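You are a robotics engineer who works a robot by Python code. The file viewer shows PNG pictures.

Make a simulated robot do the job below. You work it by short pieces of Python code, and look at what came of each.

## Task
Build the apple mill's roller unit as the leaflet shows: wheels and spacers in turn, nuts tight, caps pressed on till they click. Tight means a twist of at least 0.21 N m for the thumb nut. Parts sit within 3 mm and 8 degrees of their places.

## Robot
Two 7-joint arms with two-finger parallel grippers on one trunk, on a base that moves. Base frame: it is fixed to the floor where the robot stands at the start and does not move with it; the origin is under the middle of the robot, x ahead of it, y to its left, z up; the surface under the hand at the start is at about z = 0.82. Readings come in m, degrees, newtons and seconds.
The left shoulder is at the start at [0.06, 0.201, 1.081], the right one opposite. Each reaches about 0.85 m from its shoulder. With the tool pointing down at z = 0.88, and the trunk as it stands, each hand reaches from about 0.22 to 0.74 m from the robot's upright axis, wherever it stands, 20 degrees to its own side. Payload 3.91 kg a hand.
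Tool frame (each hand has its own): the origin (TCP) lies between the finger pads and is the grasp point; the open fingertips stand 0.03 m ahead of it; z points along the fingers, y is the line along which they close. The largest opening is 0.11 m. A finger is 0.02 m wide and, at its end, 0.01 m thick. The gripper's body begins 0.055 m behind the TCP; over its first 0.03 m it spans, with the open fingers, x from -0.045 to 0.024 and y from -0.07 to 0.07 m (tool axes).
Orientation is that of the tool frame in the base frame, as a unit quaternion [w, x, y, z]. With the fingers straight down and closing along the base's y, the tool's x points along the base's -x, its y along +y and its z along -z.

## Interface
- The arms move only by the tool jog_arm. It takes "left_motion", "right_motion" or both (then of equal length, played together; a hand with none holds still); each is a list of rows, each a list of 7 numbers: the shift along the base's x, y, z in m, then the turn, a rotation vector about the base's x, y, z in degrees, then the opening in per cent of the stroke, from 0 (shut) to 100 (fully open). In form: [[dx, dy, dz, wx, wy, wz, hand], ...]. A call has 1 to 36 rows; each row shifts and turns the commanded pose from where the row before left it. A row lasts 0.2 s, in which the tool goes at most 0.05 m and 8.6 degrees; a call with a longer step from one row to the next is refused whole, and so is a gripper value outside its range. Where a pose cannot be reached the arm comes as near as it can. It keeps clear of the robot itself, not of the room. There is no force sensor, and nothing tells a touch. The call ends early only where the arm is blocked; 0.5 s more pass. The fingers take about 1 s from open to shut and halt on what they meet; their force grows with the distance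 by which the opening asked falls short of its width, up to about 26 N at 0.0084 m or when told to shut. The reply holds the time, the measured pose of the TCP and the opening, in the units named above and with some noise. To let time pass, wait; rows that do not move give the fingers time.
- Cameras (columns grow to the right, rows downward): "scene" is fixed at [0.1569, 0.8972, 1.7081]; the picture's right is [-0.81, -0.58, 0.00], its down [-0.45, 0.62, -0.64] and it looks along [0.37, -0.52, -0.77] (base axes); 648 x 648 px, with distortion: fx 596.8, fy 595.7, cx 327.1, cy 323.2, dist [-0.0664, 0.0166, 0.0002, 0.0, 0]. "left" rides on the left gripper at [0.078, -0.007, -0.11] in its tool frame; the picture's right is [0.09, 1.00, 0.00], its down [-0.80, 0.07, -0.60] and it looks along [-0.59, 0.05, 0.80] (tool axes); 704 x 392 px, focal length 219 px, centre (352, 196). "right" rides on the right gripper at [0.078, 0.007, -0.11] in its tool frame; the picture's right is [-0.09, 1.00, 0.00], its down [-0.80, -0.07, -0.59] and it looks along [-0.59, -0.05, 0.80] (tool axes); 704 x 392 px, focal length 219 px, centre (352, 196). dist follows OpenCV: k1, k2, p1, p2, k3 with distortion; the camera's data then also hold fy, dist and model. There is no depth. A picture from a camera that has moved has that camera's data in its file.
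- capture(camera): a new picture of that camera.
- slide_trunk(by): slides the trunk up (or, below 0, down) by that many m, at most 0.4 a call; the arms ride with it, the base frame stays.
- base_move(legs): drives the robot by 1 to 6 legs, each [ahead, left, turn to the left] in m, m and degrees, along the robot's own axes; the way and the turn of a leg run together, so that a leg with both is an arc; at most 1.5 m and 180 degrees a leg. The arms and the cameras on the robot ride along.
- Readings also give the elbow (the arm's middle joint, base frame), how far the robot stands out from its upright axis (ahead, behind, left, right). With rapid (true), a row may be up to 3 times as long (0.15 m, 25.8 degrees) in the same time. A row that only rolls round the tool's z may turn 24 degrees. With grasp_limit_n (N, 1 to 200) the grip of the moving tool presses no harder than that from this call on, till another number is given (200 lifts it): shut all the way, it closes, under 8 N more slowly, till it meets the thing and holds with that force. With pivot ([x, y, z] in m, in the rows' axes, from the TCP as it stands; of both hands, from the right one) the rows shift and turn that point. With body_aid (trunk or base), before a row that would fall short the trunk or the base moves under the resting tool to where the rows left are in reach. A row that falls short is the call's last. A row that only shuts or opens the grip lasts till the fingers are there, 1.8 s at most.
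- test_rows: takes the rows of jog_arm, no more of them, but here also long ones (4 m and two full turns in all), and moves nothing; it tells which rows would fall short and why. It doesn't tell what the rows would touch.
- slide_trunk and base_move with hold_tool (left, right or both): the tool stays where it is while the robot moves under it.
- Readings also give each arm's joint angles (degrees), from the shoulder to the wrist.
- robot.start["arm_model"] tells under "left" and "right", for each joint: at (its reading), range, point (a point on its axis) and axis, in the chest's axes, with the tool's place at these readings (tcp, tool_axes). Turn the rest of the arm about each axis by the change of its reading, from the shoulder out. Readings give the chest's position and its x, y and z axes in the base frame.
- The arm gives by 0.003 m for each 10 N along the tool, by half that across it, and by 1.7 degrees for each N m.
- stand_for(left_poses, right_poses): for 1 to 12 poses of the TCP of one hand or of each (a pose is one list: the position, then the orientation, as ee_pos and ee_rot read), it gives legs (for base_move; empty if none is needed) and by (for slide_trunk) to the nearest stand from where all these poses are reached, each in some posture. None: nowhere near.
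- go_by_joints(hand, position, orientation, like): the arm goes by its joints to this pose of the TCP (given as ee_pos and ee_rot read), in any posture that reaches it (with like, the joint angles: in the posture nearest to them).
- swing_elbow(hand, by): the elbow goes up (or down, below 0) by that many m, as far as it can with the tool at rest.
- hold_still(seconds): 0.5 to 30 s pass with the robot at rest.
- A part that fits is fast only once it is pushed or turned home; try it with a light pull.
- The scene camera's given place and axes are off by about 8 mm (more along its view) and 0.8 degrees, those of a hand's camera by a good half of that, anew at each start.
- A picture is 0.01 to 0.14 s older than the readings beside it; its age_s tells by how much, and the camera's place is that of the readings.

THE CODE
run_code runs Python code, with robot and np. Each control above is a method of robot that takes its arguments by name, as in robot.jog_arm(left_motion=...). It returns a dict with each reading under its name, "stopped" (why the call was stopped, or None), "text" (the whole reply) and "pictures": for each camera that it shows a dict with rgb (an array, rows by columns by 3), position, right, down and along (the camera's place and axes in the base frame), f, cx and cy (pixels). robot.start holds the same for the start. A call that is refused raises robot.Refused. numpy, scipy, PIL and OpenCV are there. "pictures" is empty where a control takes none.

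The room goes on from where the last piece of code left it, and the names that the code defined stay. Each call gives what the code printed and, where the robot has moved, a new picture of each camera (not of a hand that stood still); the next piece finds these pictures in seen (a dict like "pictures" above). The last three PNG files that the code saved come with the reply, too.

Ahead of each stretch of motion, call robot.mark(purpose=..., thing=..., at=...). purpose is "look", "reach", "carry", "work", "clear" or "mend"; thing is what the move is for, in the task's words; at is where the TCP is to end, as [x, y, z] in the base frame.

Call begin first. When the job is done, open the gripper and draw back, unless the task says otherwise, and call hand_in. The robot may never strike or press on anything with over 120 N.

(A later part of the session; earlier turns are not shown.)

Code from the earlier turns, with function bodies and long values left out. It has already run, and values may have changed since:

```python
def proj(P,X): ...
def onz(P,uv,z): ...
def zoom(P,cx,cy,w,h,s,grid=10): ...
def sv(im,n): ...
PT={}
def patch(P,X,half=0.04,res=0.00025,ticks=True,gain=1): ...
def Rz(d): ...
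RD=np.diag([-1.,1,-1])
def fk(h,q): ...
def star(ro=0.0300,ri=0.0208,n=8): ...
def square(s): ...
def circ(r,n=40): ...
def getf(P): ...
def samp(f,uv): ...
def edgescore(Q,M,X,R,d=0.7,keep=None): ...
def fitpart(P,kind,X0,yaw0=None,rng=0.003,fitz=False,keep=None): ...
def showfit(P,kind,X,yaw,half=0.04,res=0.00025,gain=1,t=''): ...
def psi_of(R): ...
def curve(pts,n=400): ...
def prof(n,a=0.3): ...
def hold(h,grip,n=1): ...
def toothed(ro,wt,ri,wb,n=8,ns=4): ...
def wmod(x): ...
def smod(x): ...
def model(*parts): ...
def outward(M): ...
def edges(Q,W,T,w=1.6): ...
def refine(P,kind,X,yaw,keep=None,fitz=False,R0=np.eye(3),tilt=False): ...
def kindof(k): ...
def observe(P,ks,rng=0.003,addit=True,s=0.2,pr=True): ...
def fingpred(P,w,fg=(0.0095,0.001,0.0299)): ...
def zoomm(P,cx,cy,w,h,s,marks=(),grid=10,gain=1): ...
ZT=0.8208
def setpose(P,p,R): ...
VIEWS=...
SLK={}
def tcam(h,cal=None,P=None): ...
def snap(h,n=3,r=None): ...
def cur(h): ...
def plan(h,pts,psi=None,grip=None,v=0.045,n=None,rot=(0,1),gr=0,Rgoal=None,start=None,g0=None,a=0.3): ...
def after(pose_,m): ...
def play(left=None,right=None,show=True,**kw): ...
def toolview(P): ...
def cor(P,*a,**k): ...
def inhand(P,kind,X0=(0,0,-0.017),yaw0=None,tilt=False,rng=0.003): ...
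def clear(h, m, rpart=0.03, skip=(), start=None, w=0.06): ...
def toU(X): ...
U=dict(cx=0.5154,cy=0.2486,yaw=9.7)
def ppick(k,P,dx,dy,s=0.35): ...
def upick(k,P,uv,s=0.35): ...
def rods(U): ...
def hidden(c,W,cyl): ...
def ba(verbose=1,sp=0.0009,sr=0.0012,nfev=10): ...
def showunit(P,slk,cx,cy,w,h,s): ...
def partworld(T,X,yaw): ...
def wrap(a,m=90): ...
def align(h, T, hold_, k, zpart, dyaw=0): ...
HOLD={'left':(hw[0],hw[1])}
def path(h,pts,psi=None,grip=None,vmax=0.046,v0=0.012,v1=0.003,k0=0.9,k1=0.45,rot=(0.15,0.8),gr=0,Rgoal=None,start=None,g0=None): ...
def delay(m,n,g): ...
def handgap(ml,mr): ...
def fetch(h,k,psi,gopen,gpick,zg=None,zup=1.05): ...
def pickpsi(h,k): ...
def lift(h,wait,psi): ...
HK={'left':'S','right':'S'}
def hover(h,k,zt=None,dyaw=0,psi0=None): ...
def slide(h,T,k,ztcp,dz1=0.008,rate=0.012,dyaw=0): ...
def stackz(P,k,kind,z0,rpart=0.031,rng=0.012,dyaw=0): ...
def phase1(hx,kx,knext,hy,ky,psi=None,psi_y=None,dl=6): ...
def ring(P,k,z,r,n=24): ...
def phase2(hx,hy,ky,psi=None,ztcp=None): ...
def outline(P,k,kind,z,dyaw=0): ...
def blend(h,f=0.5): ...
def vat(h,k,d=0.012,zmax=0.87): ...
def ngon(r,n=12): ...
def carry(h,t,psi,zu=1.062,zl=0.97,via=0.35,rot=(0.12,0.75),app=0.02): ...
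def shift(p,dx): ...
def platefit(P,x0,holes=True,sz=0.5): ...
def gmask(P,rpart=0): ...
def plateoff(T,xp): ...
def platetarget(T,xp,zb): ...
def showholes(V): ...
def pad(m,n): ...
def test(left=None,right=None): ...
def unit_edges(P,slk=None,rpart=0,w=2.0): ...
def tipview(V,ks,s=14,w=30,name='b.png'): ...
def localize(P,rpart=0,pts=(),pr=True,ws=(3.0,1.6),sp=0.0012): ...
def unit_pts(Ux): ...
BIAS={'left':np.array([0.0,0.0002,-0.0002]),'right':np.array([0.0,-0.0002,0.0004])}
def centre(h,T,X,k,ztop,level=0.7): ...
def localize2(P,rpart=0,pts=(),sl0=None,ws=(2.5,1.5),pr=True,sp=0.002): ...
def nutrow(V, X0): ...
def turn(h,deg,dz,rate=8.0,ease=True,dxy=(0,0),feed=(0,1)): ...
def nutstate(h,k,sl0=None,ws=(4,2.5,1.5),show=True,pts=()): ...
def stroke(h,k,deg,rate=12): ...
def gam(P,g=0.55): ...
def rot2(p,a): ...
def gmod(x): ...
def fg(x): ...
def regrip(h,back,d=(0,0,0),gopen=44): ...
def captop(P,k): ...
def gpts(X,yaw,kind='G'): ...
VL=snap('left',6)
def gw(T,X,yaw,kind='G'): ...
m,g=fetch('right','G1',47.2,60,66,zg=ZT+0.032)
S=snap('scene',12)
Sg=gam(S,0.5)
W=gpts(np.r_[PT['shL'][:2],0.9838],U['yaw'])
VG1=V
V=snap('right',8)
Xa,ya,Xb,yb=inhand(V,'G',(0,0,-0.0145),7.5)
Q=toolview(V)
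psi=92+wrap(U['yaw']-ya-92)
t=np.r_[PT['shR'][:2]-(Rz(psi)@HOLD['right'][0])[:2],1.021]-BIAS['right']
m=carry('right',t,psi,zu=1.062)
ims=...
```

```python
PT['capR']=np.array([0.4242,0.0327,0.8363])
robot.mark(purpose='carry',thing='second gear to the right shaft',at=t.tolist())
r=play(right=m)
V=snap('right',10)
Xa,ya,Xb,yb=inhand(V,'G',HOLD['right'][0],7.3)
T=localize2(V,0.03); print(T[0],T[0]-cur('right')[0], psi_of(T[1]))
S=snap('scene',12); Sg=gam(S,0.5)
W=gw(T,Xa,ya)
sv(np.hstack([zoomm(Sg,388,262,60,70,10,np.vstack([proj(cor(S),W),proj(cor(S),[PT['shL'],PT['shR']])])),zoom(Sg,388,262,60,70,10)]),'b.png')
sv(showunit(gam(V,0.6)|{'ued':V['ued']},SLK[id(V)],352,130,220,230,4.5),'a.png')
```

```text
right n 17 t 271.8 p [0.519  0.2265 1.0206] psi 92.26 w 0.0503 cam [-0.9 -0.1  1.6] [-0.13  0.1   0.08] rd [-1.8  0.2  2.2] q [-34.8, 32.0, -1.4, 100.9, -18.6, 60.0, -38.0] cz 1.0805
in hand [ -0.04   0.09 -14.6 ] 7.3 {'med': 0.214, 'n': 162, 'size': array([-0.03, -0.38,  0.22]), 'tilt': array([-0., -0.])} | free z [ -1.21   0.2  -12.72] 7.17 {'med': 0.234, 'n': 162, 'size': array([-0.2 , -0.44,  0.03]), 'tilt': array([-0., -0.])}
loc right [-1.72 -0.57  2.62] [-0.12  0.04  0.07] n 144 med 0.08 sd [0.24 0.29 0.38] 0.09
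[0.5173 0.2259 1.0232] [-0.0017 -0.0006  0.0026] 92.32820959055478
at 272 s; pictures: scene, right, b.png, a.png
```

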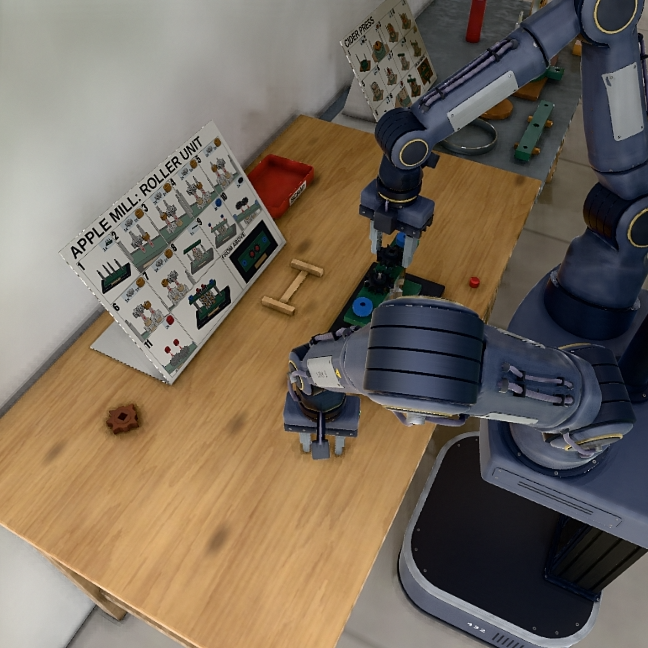

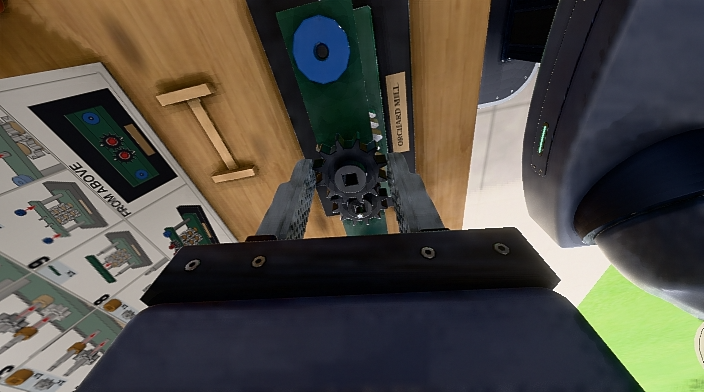

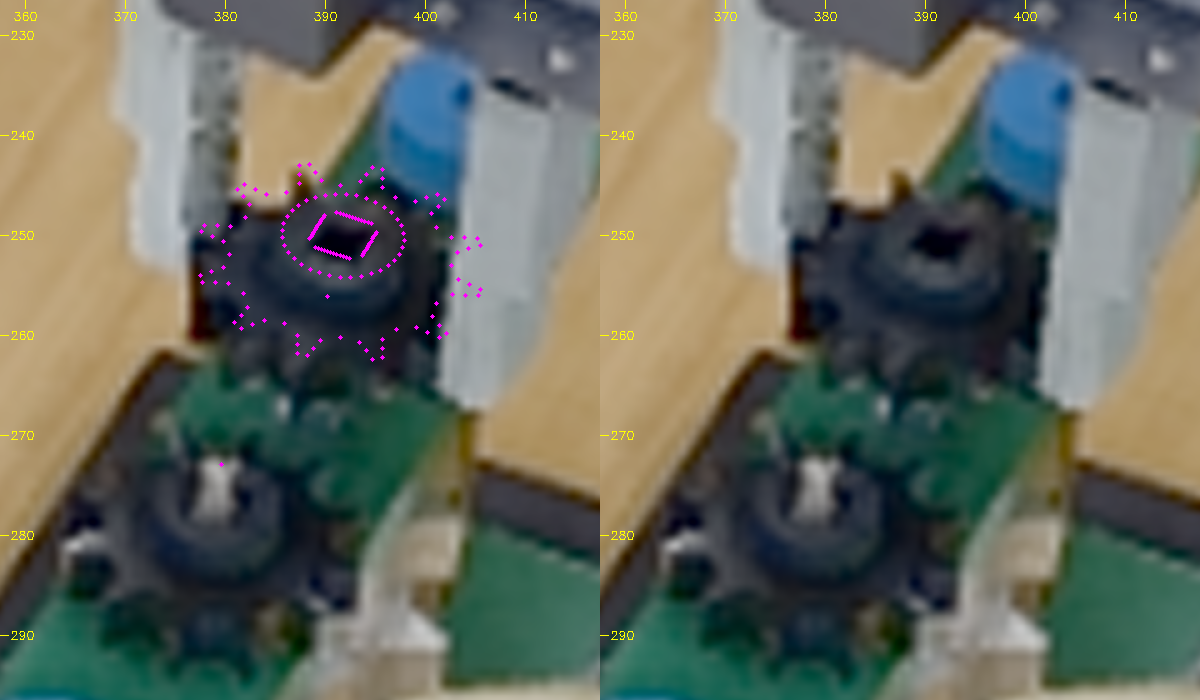

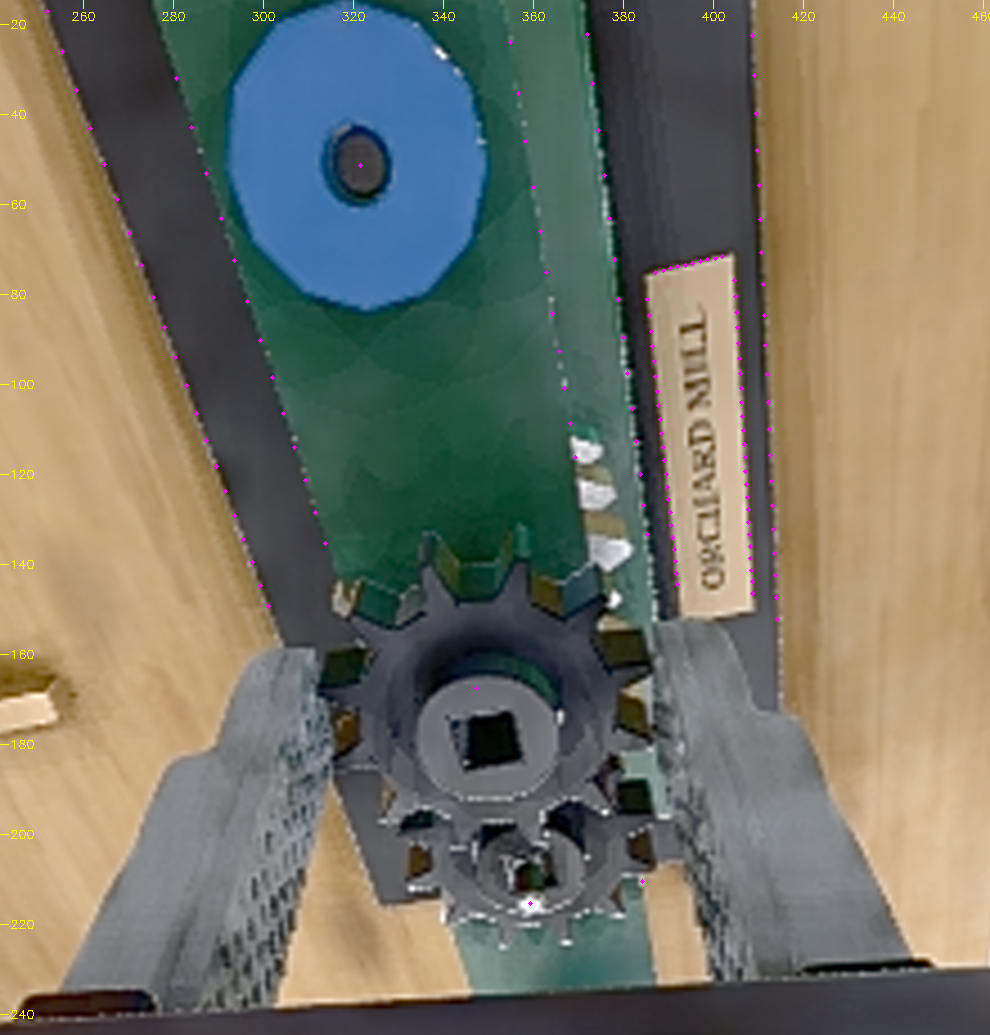

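```python
HOLD['right']=(np.array([0.0001,0.0001,-0.0149]),7.3)
Tb=blend('right',0.65); print(Tb[0]-cur('right')[0])
pg,Rg=align('right',Tb,HOLD['right'],'shR',0.9840); p=cur('right')[0]; print(pg,psi_of(Rg))
m1=plan('right',[np.r_[pg[:2],p[2]-0.004]],Rgoal=Rg,n=2,a=0.01)
m2=path('right',[pg],start=after(cur('right'),m1),vmax=0.004,v0=0.002,k0=0.3,v1=0.002,k1=0.6)
m=np.vstack([m1,m2]); print(np.round(m,4))
robot.mark(purpose='carry',thing='second gear onto the right shaft',at=pg.tolist())
r=play(right=m)
V=snap('right',8)
Xa,ya,Xb,yb=inhand(V,'G',HOLD['right'][0],7.3)
T=localize2(V,0.03); print(T[0],T[0]-cur('right')[0], psi_of(T[1]))
S=snap('scene',12); Sg=gam(S,0.5)
W=gpts(np.r_[PT['shR'][:2],0.9838],U['yaw'])
sv(np.hstack([zoomm(Sg,386,270,60,70,10,np.vstack([proj(cor(S),W),proj(cor(S),[PT['shL'],PT['shR']])])),zoom(Sg,386,270,60,70,10)]),'b.png')
sv(zoom(gam(V,0.6),352,180,140,130,7,grid=20),'a.png')
```

```text
[-0.0011 -0.0004  0.0018]
part off [-1.26  0.41 14.48] yaw off 0.10
[0.5203 0.2261 0.9971] 92.16214061618797
[[ 0.0006 -0.0002 -0.002   0.0433 -0.0354 -0.0483  0.    ]
 [ 0.0006 -0.0002 -0.002   0.0433 -0.0354 -0.0483  0.    ]
 [ 0.      0.     -0.0023  0.      0.      0.      0.    ]
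 [ 0.     -0.     -0.003   0.      0.      0.      0.    ]
 [ 0.      0.     -0.0038  0.      0.      0.      0.    ]
 [ 0.     -0.     -0.0039  0.      0.      0.      0.    ]
 [ 0.      0.     -0.0039  0.      0.      0.      0.    ]
 [ 0.      0.     -0.0027  0.      0.      0.      0.    ]]
right n 8 t 273.8 p [0.5203 0.2261 0.9971] psi 92.16 w 0.0503 cam [-0.8 -0.8  2.9] [-0.33  0.11 -0.06] rd [-0.8 -0.5  4.1] q [-34.0, 34.3, -1.8, 102.3, -19.4, 56.2, -37.6] cz 1.0805
in hand [  0.15  -0.02 -14.9 ] 7.37 {'med': 0.2, 'n': 161, 'size': array([ 0.05, -1.15,  0.26]), 'tilt': array([ 0., -0.])} | free z [ -0.35   0.03 -14.08] 7.36 {'med': 0.211, 'n': 161, 'size': array([-0.01, -1.17,  0.18]), 'tilt': array([ 0., -0.])}
loc right [-0.95 -1.    3.23] [-0.33  0.13  0.07] n 133 med 0.1 sd [0.19 0.27 0.32] 0.1
[0.5193 0.2251 1.0003] [-0.001  -0.001   0.0032] 92.23598093796485
at 274 s; pictures: scene, right, b.png, a.png
```

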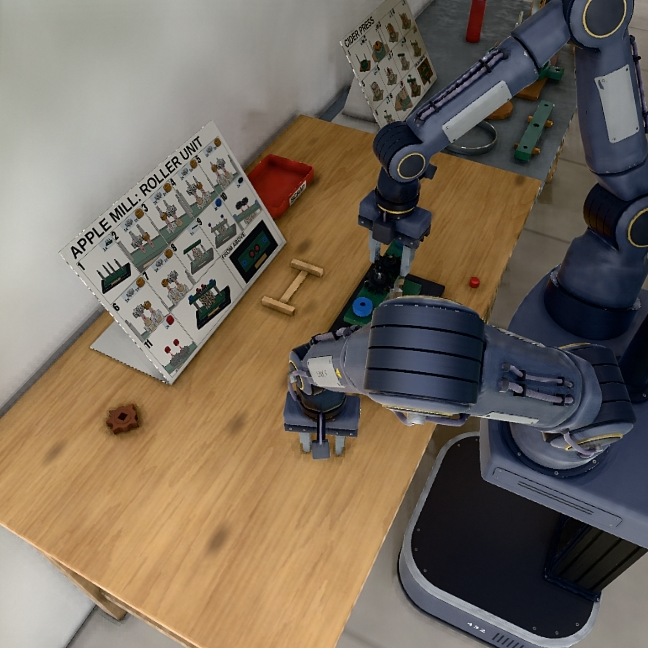

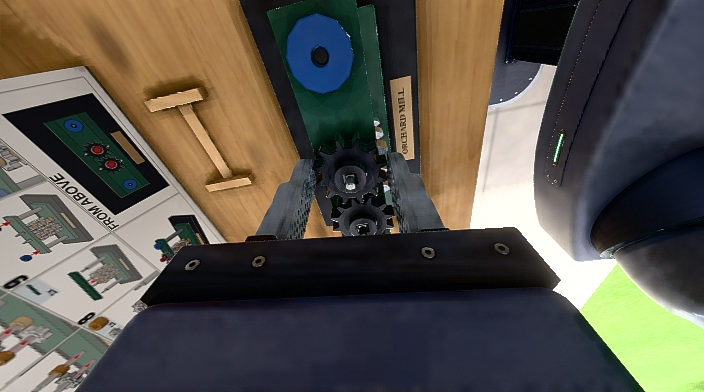

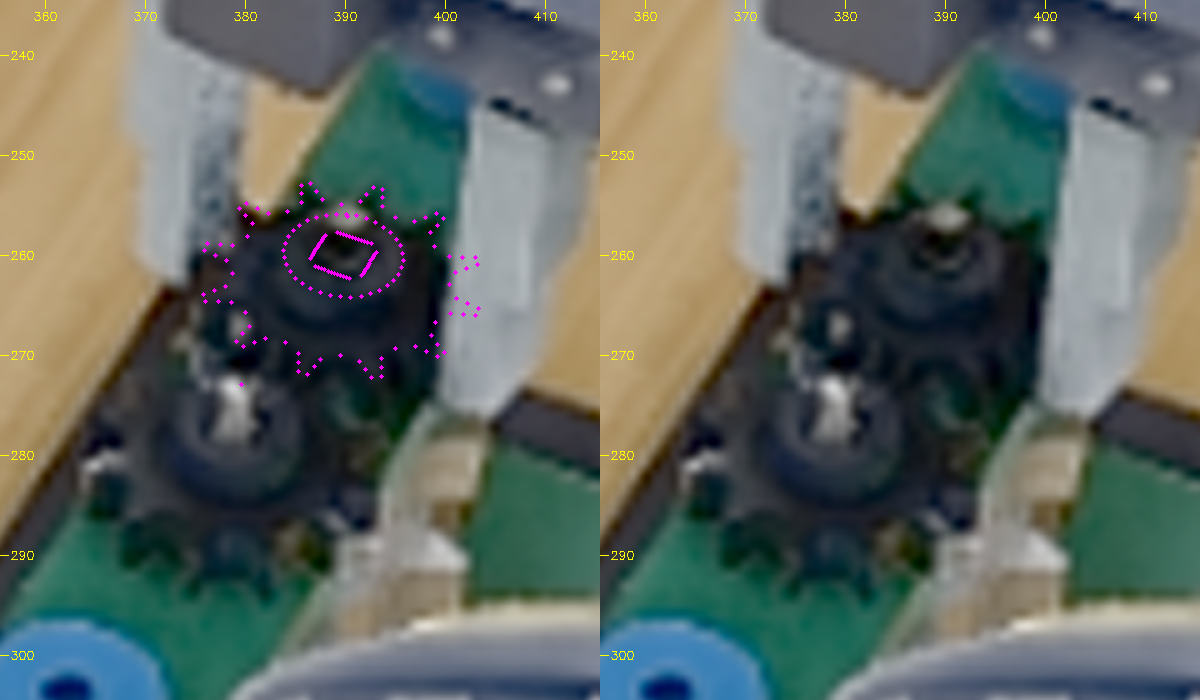

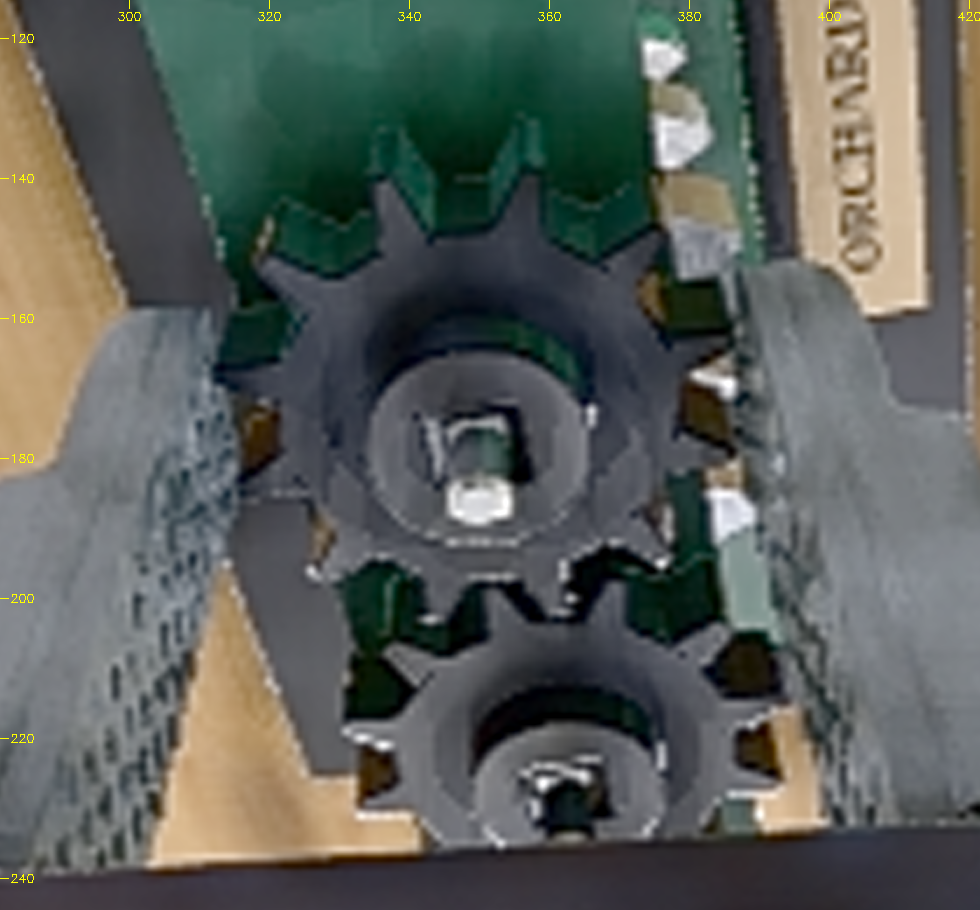

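```python
mr,gR=fetch('right','capR',80,60,38,zg=ZT+0.033)
HOLD['left']=(np.array([0.0006,0,-0.0175]),0); HK['left']='top'
psiL=-75
tL=np.r_[PT['shL'][:2]-(Rz(psiL)@HOLD['left'][0])[:2],1.030]-BIAS['left']
ml=np.vstack([hold('left',0),carry('left',tL,psiL,zu=1.066,via=0.4)])
print(np.round(mr,4)); print(np.round(ml,4))
print(clear('right',mr,0,w=0.066)); print(clear('left',ml,0.011,skip=('shL',),w=0.02))
for d in (0,1,2): print(d,handgap(np.vstack([ml[:1],delay(ml[1:],d,0)]),mr))
test(ml,mr)
```

```text
[[ 0.      0.      0.      0.      0.      0.     60.    ]
 [-0.0001 -0.0002  0.0194 -0.      0.     -0.     60.    ]
 [-0.0058 -0.0116  0.0379 -0.      0.     -0.     60.    ]
 [-0.0199 -0.04    0.006  -0.0005  0.0003 -0.0565 60.    ]
 [-0.0203 -0.0409 -0.0043 -0.0163  0.0075 -1.6982 38.    ]
 [-0.0198 -0.0399 -0.0105 -0.0235  0.0109 -2.4508 38.    ]
 [-0.0171 -0.0345 -0.0241 -0.0264  0.0122 -2.7561 38.    ]
 [-0.009  -0.018  -0.0407 -0.0251  0.0116 -2.6142 38.    ]
 [-0.003  -0.0061 -0.0453 -0.0194  0.009  -2.025  38.    ]
 [-0.0008 -0.0017 -0.0398 -0.0054  0.0025 -0.5614 38.    ]
 [-0.0002 -0.0003 -0.0226 -0.      0.     -0.     38.    ]
 [-0.     -0.0001 -0.0124 -0.      0.     -0.     38.    ]
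 [-0.     -0.     -0.0068 -0.      0.     -0.     38.    ]]
[[ 0.      0.      0.      0.      0.      0.      0.    ]
 [ 0.0002 -0.0006  0.0184 -0.     -0.     -0.     38.    ]
 [ 0.0015 -0.006   0.0389 -0.     -0.0007 -0.2406 38.    ]
 [ 0.0039 -0.0153  0.0414 -0.0002 -0.006  -2.0142 38.    ]
 [ 0.0056 -0.0221  0.0381 -0.0003 -0.0082 -2.7876 38.    ]
 [ 0.0069 -0.0272  0.0343 -0.0004 -0.0092 -3.1284 38.    ]
 [ 0.0086 -0.034   0.0268 -0.0004 -0.009  -3.0366 38.    ]
 [ 0.0103 -0.0408  0.0135 -0.0003 -0.0074 -2.5122 38.    ]
 [ 0.0105 -0.0414  0.0029 -0.0002 -0.0038 -1.2803 38.    ]
 [ 0.0077 -0.0305 -0.0005 -0.     -0.     -0.     38.    ]
 [ 0.0053 -0.0211 -0.0018 -0.     -0.     -0.     38.    ]
 [ 0.0022 -0.0087 -0.0091 -0.     -0.     -0.     38.    ]
 [ 0.      0.     -0.0105 -0.     -0.     -0.     38.    ]
 [ 0.     -0.     -0.0073 -0.     -0.     -0.     38.    ]
 [ 0.      0.     -0.005  -0.     -0.     -0.     38.    ]
 [ 0.      0.     -0.0035 -0.     -0.     -0.     38.    ]]
[24. 24. 24. 37. 48. 50. 74. 95. 86. 86. 88. 88. 88.]
[128. 127. 121. 111. 108.  94.  70.  54.  53.  54.  52.  39.  32.  28.  27.  26.]
0 [0.3  0.3  0.31 0.33 0.34 0.35 0.36 0.34 0.31 0.28 0.26 0.25 0.25 0.25 0.25 0.25]
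1 [0.3  0.3  0.31 0.34 0.36 0.38 0.39 0.38 0.34 0.31 0.28 0.26 0.25 0.25 0.25 0.25 0.25]
2 [0.3  0.3  0.31 0.35 0.38 0.4  0.42 0.41 0.38 0.35 0.31 0.28 0.26 0.25 0.25 0.25 0.25 0.25]
at 274 s; pictures: scene
```

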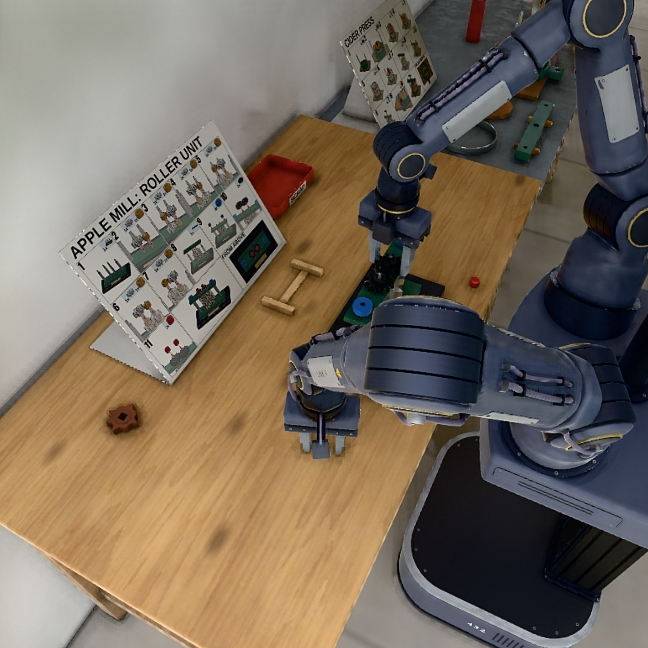

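```python
VL0=VL
robot.mark(purpose='clear',thing='second gear (left hand grips a cap)',at=cur('right')[0].tolist())
r=play(left=hold('left',0),right=hold('right',60),grasp_limit_n=200)
V=snap('right',8); VL=snap('left',8)
T=localize2(V,0.03); print(T[0],T[0]-cur('right')[0], psi_of(T[1]))
Xa,ya,Xb,yb=inhand(V,'G',HOLD['right'][0],7.3)
print(inhand(VL,'top',(0,0,-0.0175),0))
S=snap('scene',12); Sg=gam(S,0.5)
W=gpts(np.r_[PT['shR'][:2],0.9838],U['yaw'])
sv(np.hstack([zoomm(Sg,386,270,60,70,10,np.vstack([proj(cor(S),W),proj(cor(S),[PT['shL'],PT['shR']])])),zoom(Sg,386,270,60,70,10)]),'b.png')
sv(zoom(gam(V,0.6),352,180,140,130,7,grid=20),'a.png')
Q=toolview(VL)
def cring(X,r,dz,n=32): return np.c_[circ(r,n)[0],np.full(n,dz)]+X
X=np.array([0.0006,0,-0.0175])
sv(np.hstack([zoomm(gam(VL,0.8),347,172,50,50,14,proj(Q,np.vstack([cring(X,0.007,0),cring(X,0.010,-0.003),cring(X,0.010,-0.0155)]))),zoom(gam(VL,0.8),347,172,50,50,14)]),'c.png')
```

```text
left n 1 t 274.8 p [0.4486 0.519  0.8538] psi -60.00 w 0.0187 cam [ 0.3  0.5 -0.7] [-0.45  0.01  0.51] rd [ 1.7 -0.4 -1.6] q [33.6, 35.3, 22.7, 118.6, -58.6, 38.4, -34.1] cz 1.0805
right n 1 t 274.8 p [0.5203 0.2261 0.9971] psi 92.16 w 0.066 cam [-1.9  1.5  2.9] [-0.03 -0.22  0.12] rd [-0.2  0.8  2.9] q [-34.2, 34.3, -1.9, 102.5, -19.6, 55.6, -37.4] cz 1.0805
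loc right [-0.89  0.45  2.7 ] [ 0.06 -0.27  0.06] n 131 med 0.09 sd [0.23 0.52 0.35] 0.1
[0.5194 0.2265 0.9998] [-0.0009  0.0004  0.0027] 92.22060246314275
in hand [ -1.55   0.43 -14.9 ] 7.02 {'med': 0.234, 'n': 164, 'size': array([ 0.17, -0.37,  0.27]), 'tilt': array([-0., -0.])} | free z [ -2.34   0.48 -13.59] 7.09 {'med': 0.228, 'n': 161, 'size': array([ 0.03, -0.4 ,  0.15]), 'tilt': array([-0., -0.])}
in hand [  0.29  -0.17 -17.5 ] -8.03 {'med': 0.073, 'n': 31, 'size': array([0.18]), 'tilt': array([-0., -0.])} | free z [ -1.71  -0.29 -14.22] -8.03 {'med': 0.072, 'n': 31, 'size': array([0.]), 'tilt': array([-0., -0.])}
(array([ 0.0003, -0.0002, -0.0175]), np.float64(-8.03340473590708), array([-0.0017, -0.0003, -0.0142]), np.float64(-8.033871397573403))
at 275 s; pictures: scene, right, left, b.png, a.png, c.png
```

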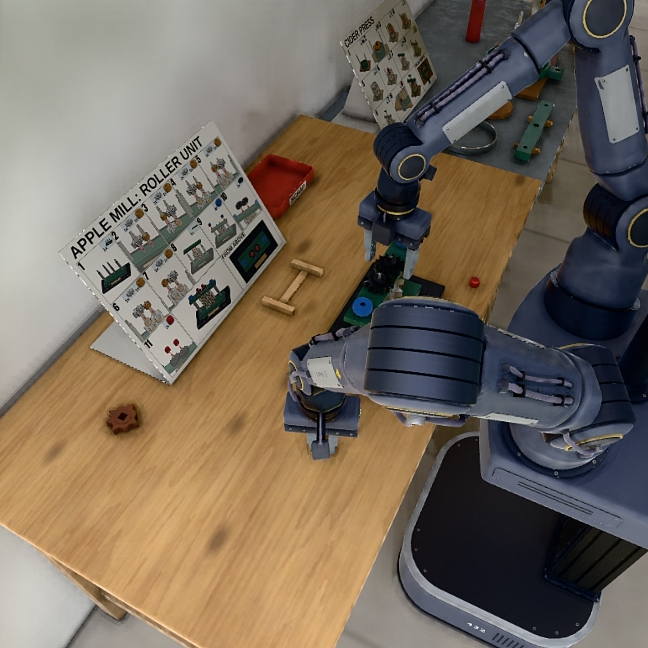

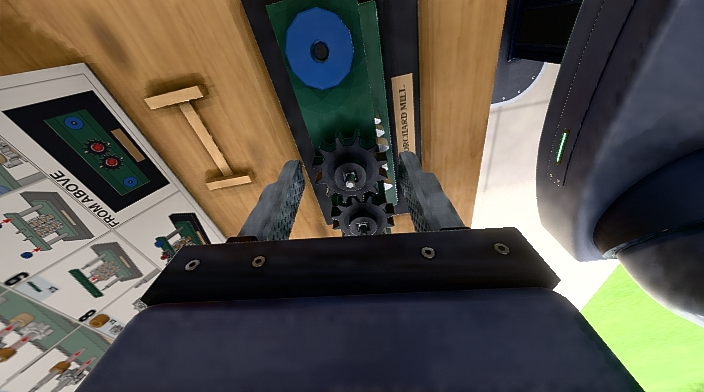

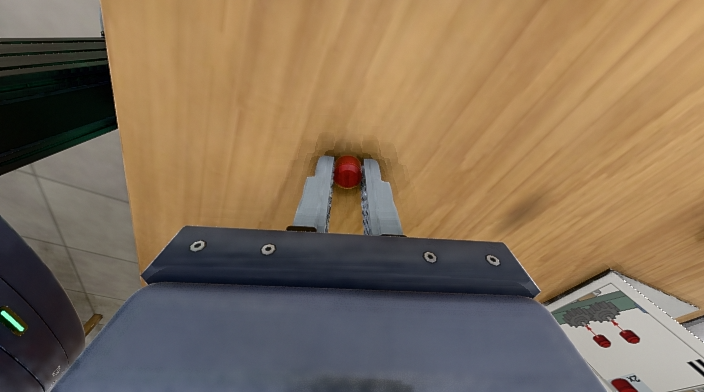

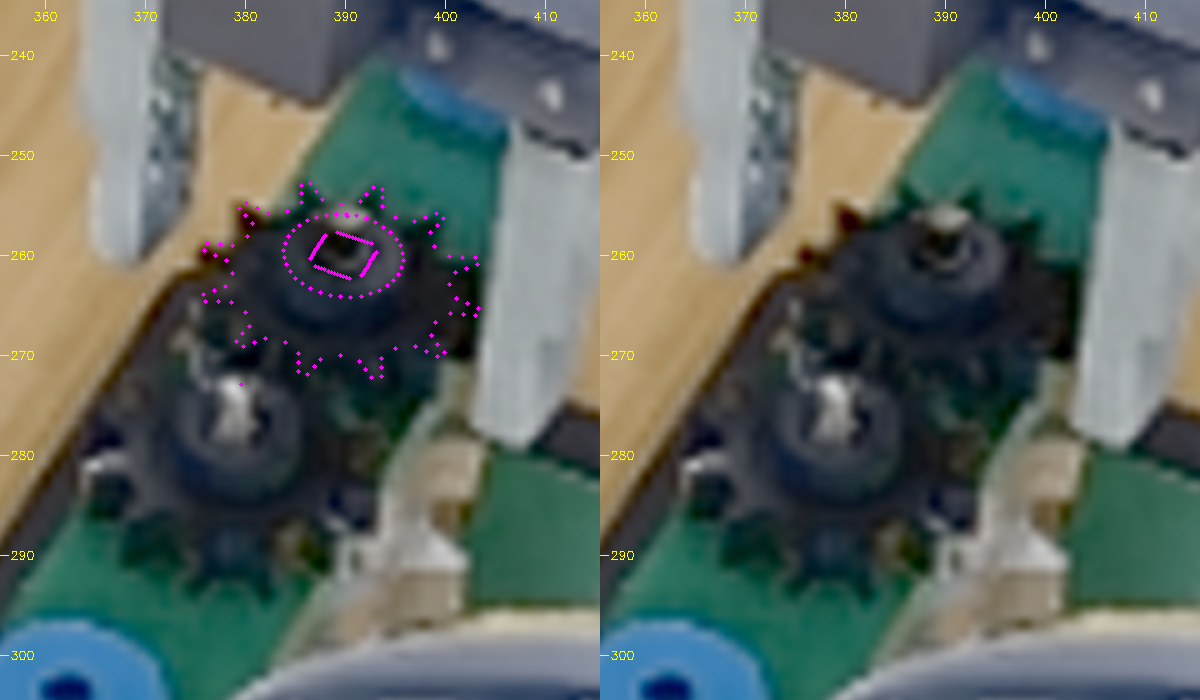

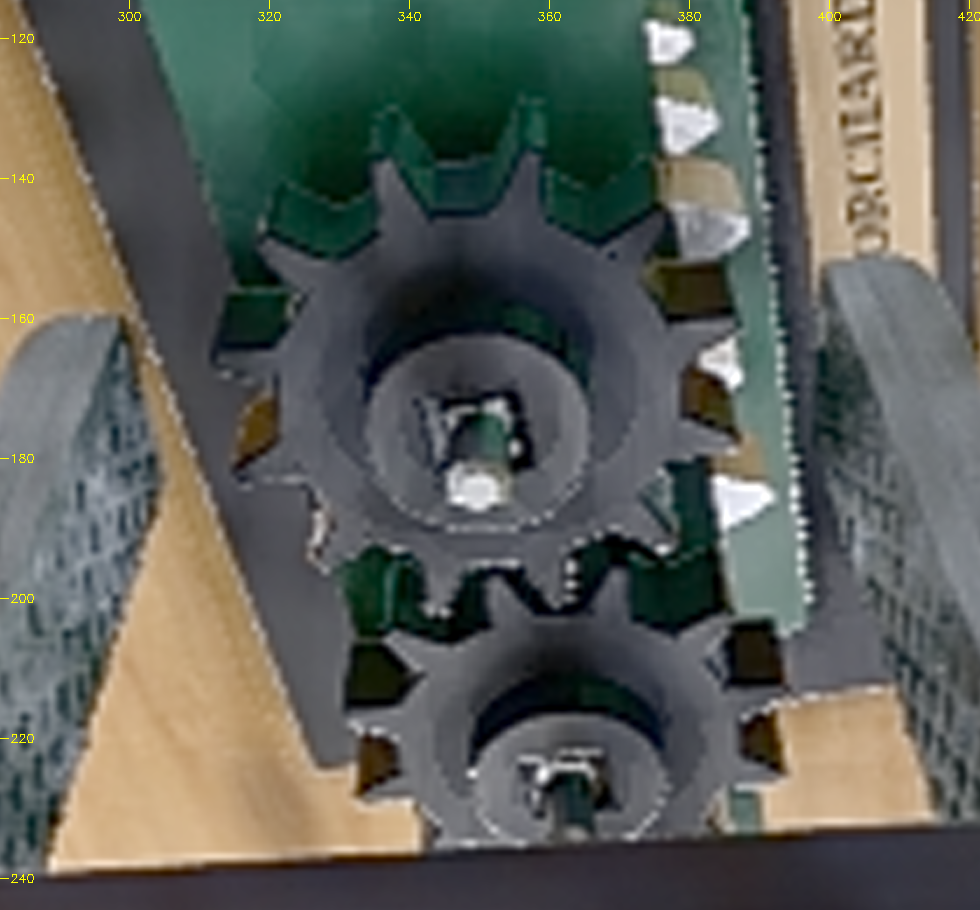

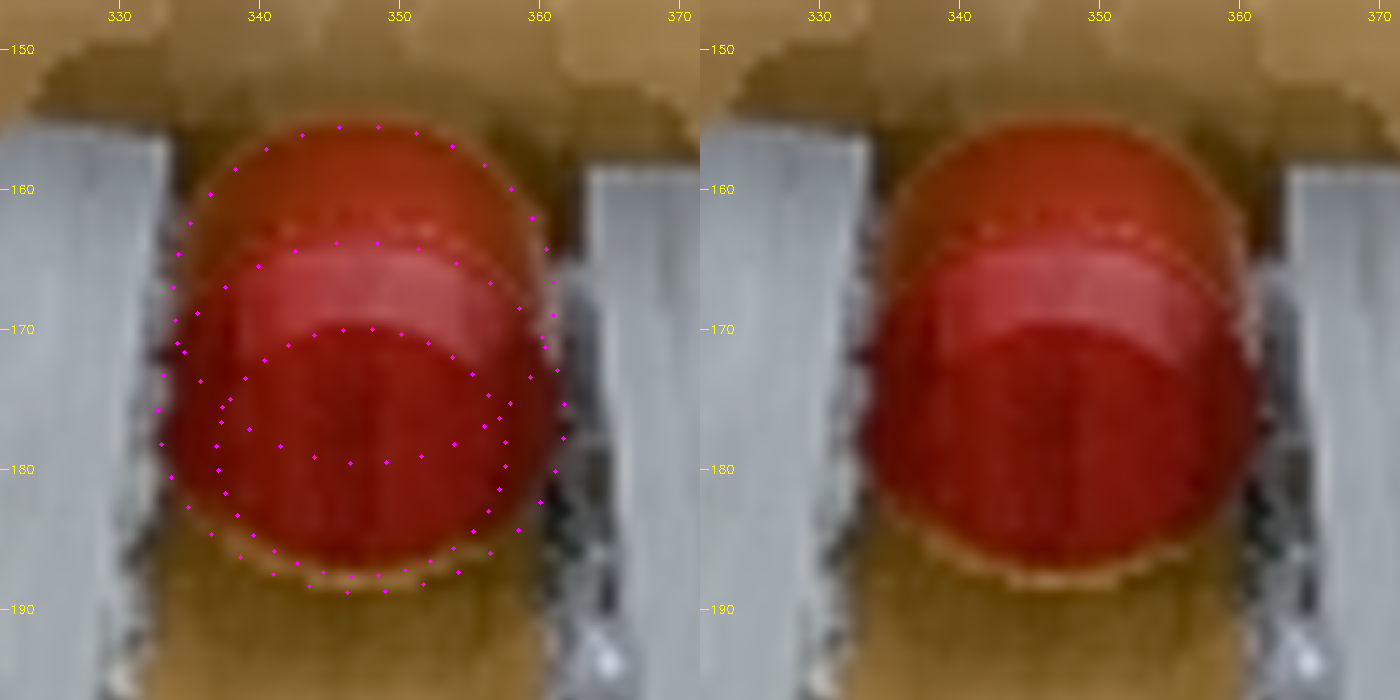

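```python
VLc=VL
mr,gR=fetch('right','capR',80,60,38,zg=ZT+0.033); mr=mr[1:]
HOLD['left']=(np.array([0.0,0,-0.0172]),0)
tL=np.r_[PT['shL'][:2]-(Rz(psiL)@HOLD['left'][0])[:2],1.030]-BIAS['left']
ml=carry('left',tL,psiL,zu=1.066,via=0.4); assert ml[:,6].max()==0
robot.mark(purpose='carry',thing='cap to the left shaft (right hand on to the other cap)',at=tL.tolist())
r=play(left=ml,right=mr)
VL=snap('left',10); V=snap('right',8)
print(inhand(VL,'top',(0,0,-0.0172),0)); print(inhand(V,'top',(0,0,-0.0172),0))
TL=localize2(VL,0.03); print(TL[0],TL[0]-cur('left')[0], psi_of(TL[1]))
sv(showunit(gam(VL,0.6)|{'ued':VL['ued']},SLK[id(VL)],352,130,220,230,4.5),'a.png')
QL=cor(VL,slk=SLK[id(VL)]); Q=toolview(VL); X=HOLD['left'][0]
mk=np.vstack([proj(QL,gpts(np.r_[PT['shL'][:2],0.9838],U['yaw'])),proj(QL,gpts(np.r_[PT['shR'][:2],0.9838],U['yaw'])),proj(QL,[PT['shR']])])
sv(np.hstack([zoomm(gam(VL,0.55),347,175,70,100,10,mk),zoom(gam(VL,0.55),347,175,70,100,10)]),'b.png')
```

```text
left n 15 t 278.9 p [0.5114 0.2707 1.0302] psi -75.00 w 0.0187 cam [-0.   0.4 -0.7] [-0.13  0.05  0.4 ] rd [ 0.9 -1.1 -1.7] q [-1.2, 36.7, 42.5, 101.6, -41.7, 71.0, -22.3] cz 1.0799
right n 15 t 278.9 p [0.4242 0.0327 0.8538] psi 80.00 w 0.0423 cam [0.7 0.7 1.7] [ 0.05 -0.04  0.05] rd [-1.4  1.4 -0.1] q [-22.5, 34.8, -23.5, 141.4, -44.4, 9.9, -23.7] cz 1.0799
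in hand [  0.4   -1.72 -17.2 ] -4.77 {'med': 0.284, 'n': 26, 'size': array([1.26]), 'tilt': array([0., 0.])} | free z [-11.75  -2.19   2.62] -4.71 {'med': 0.284, 'n': 26, 'size': array([0.]), 'tilt': array([0., 0.])}
(array([ 0.0004, -0.0017, -0.0172]), np.float64(-4.7666234959939855), array([-0.0118, -0.0022,  0.0026]), np.float64(-4.708695848194292))
in hand [ -1.34   1.29 -17.2 ] 8.86 {'med': 0.183, 'n': 32, 'size': array([-0.03]), 'tilt': array([0., 0.])} | free z [ -1.3    1.33 -17.17] 11.34 {'med': 0.168, 'n': 32, 'size': array([0.]), 'tilt': array([0., 0.])}
(array([-0.0013,  0.0013, -0.0172]), np.float64(8.8609942524795), array([-0.0013,  0.0013, -0.0172]), np.float64(11.33751047592789))
loc left [ 0.21 -0.59 -0.99] [ 0.12 -0.06  0.36] n 164 med 0.08 sd [0.23 0.23 0.36] 0.09
[0.5117 0.2702 1.0292] [ 0.0002 -0.0006 -0.001 ] -74.63962797720193
at 279 s; pictures: scene, right, left, a.png, b.png
```

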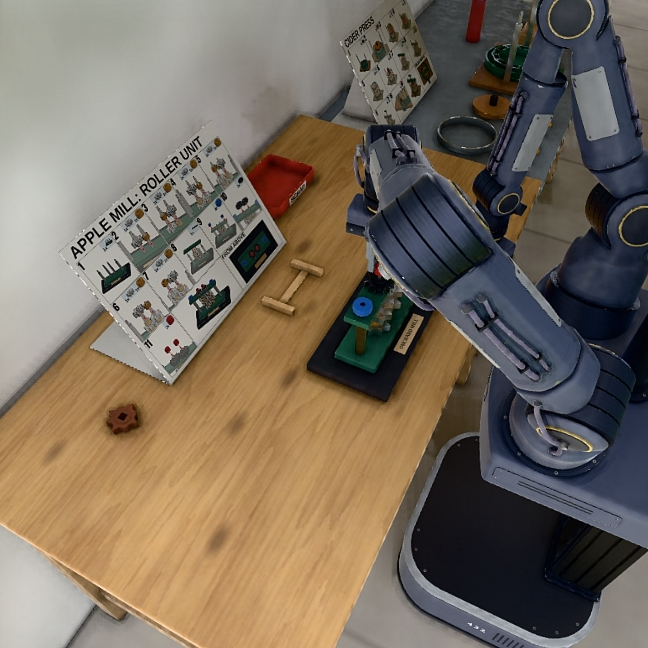

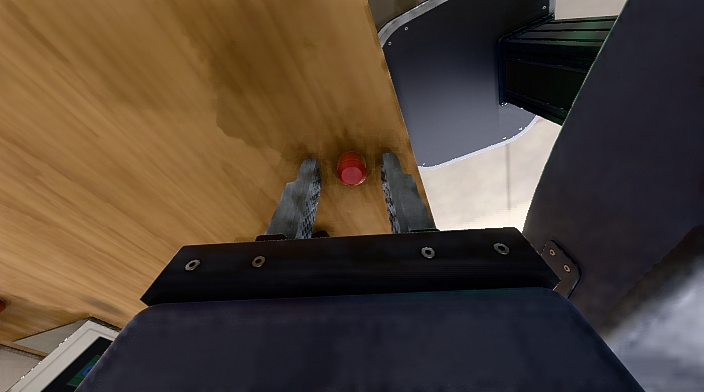

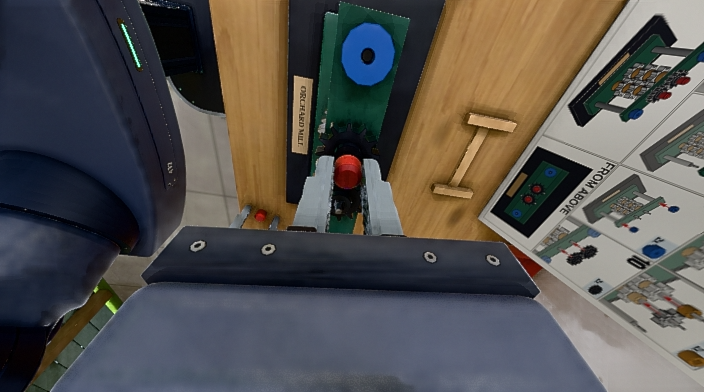

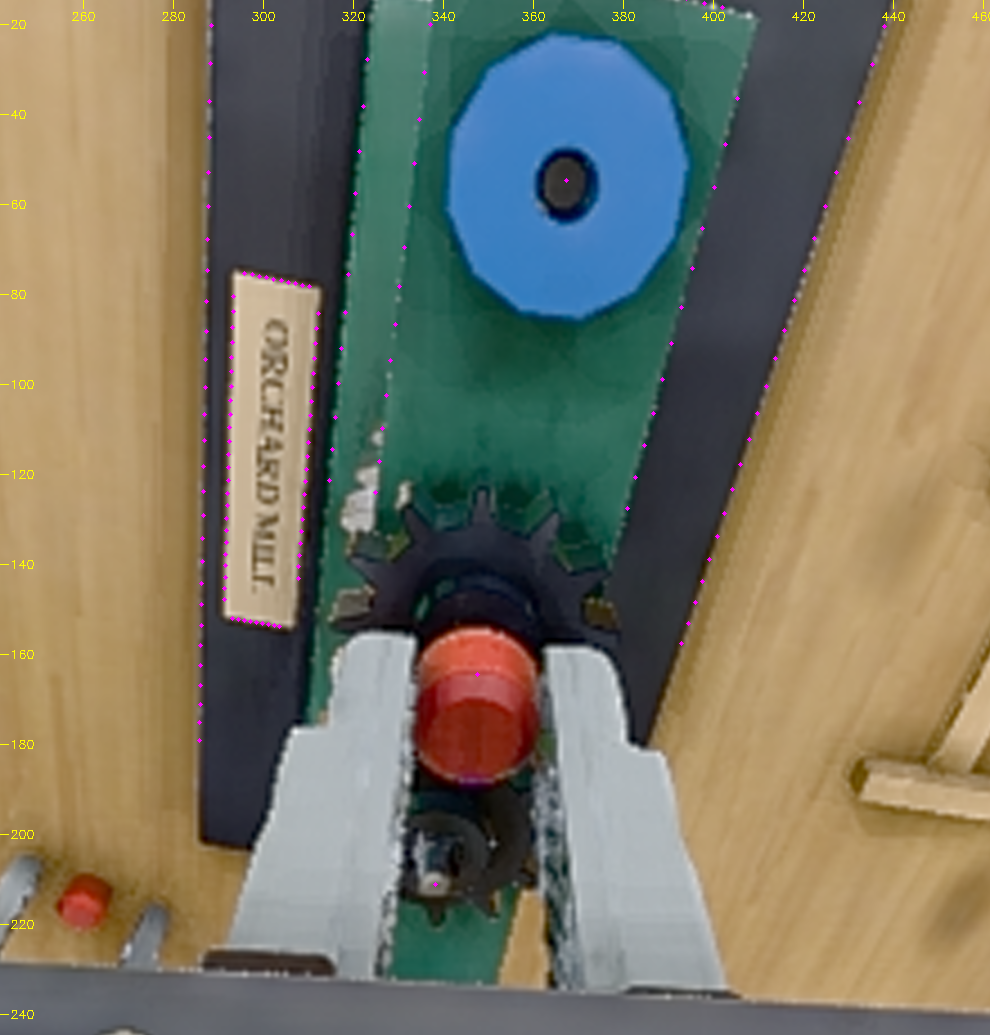

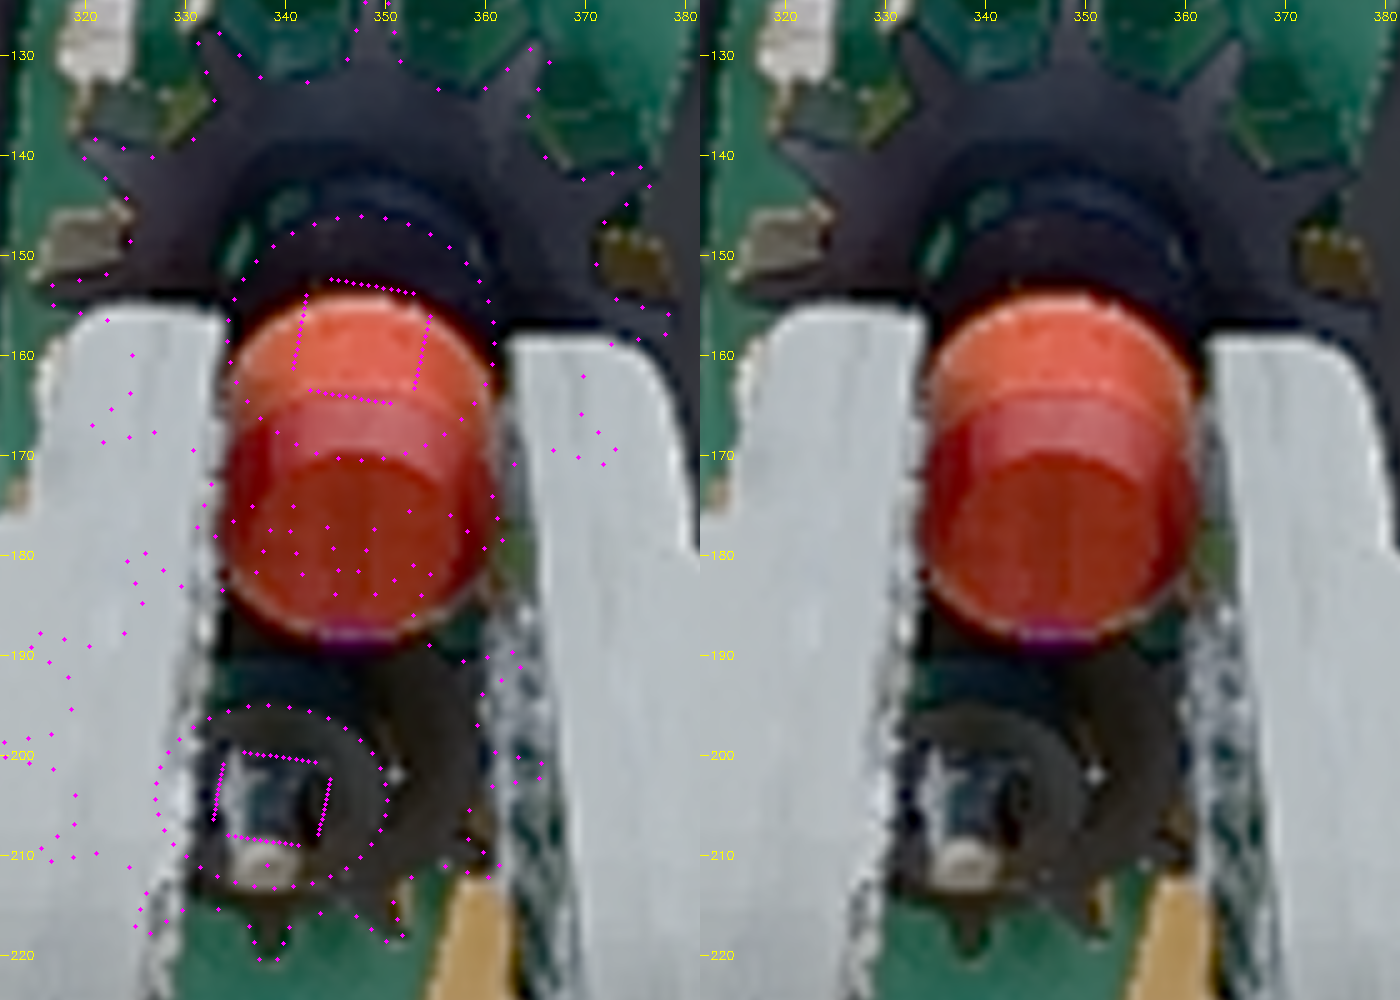

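```python
S=snap('scene',20); Sg=gam(S,0.6)
def capw(T,X):
    P=np.vstack([cring(X,0.0069,0,24),cring(X,0.0099,-0.003,24),cring(X,0.0099,-0.0155,24)]); return (T[1]@RD@P.T).T+T[0]
mk=np.vstack([proj(cor(S),capw(TL,HOLD['left'][0])),proj(cor(S),[PT['shL']])])
sv(np.hstack([zoomm(Sg,379,276,40,46,18,mk,grid=5),zoom(Sg,379,276,40,46,18,grid=5)]),'a.png')
tipview(VL,['postL','shR'],s=18,w=36,name='b.png')
Q=toolview(V); X=np.array([-0.0013,0.0013,-0.0172])
sv(np.hstack([zoomm(gam(V,0.7),351,169,50,50,14,proj(Q,np.vstack([cring(X,0.007,0),cring(X,0.010,-0.003),cring(X,0.010,-0.0155)]))),zoom(gam(V,0.7),351,169,50,50,14)]),'c.png')
```

```text
{'postL': [367.4, 54.5], 'shR': [338.3, 211.1]}
at 279 s; pictures: a.png, b.png, c.png
```

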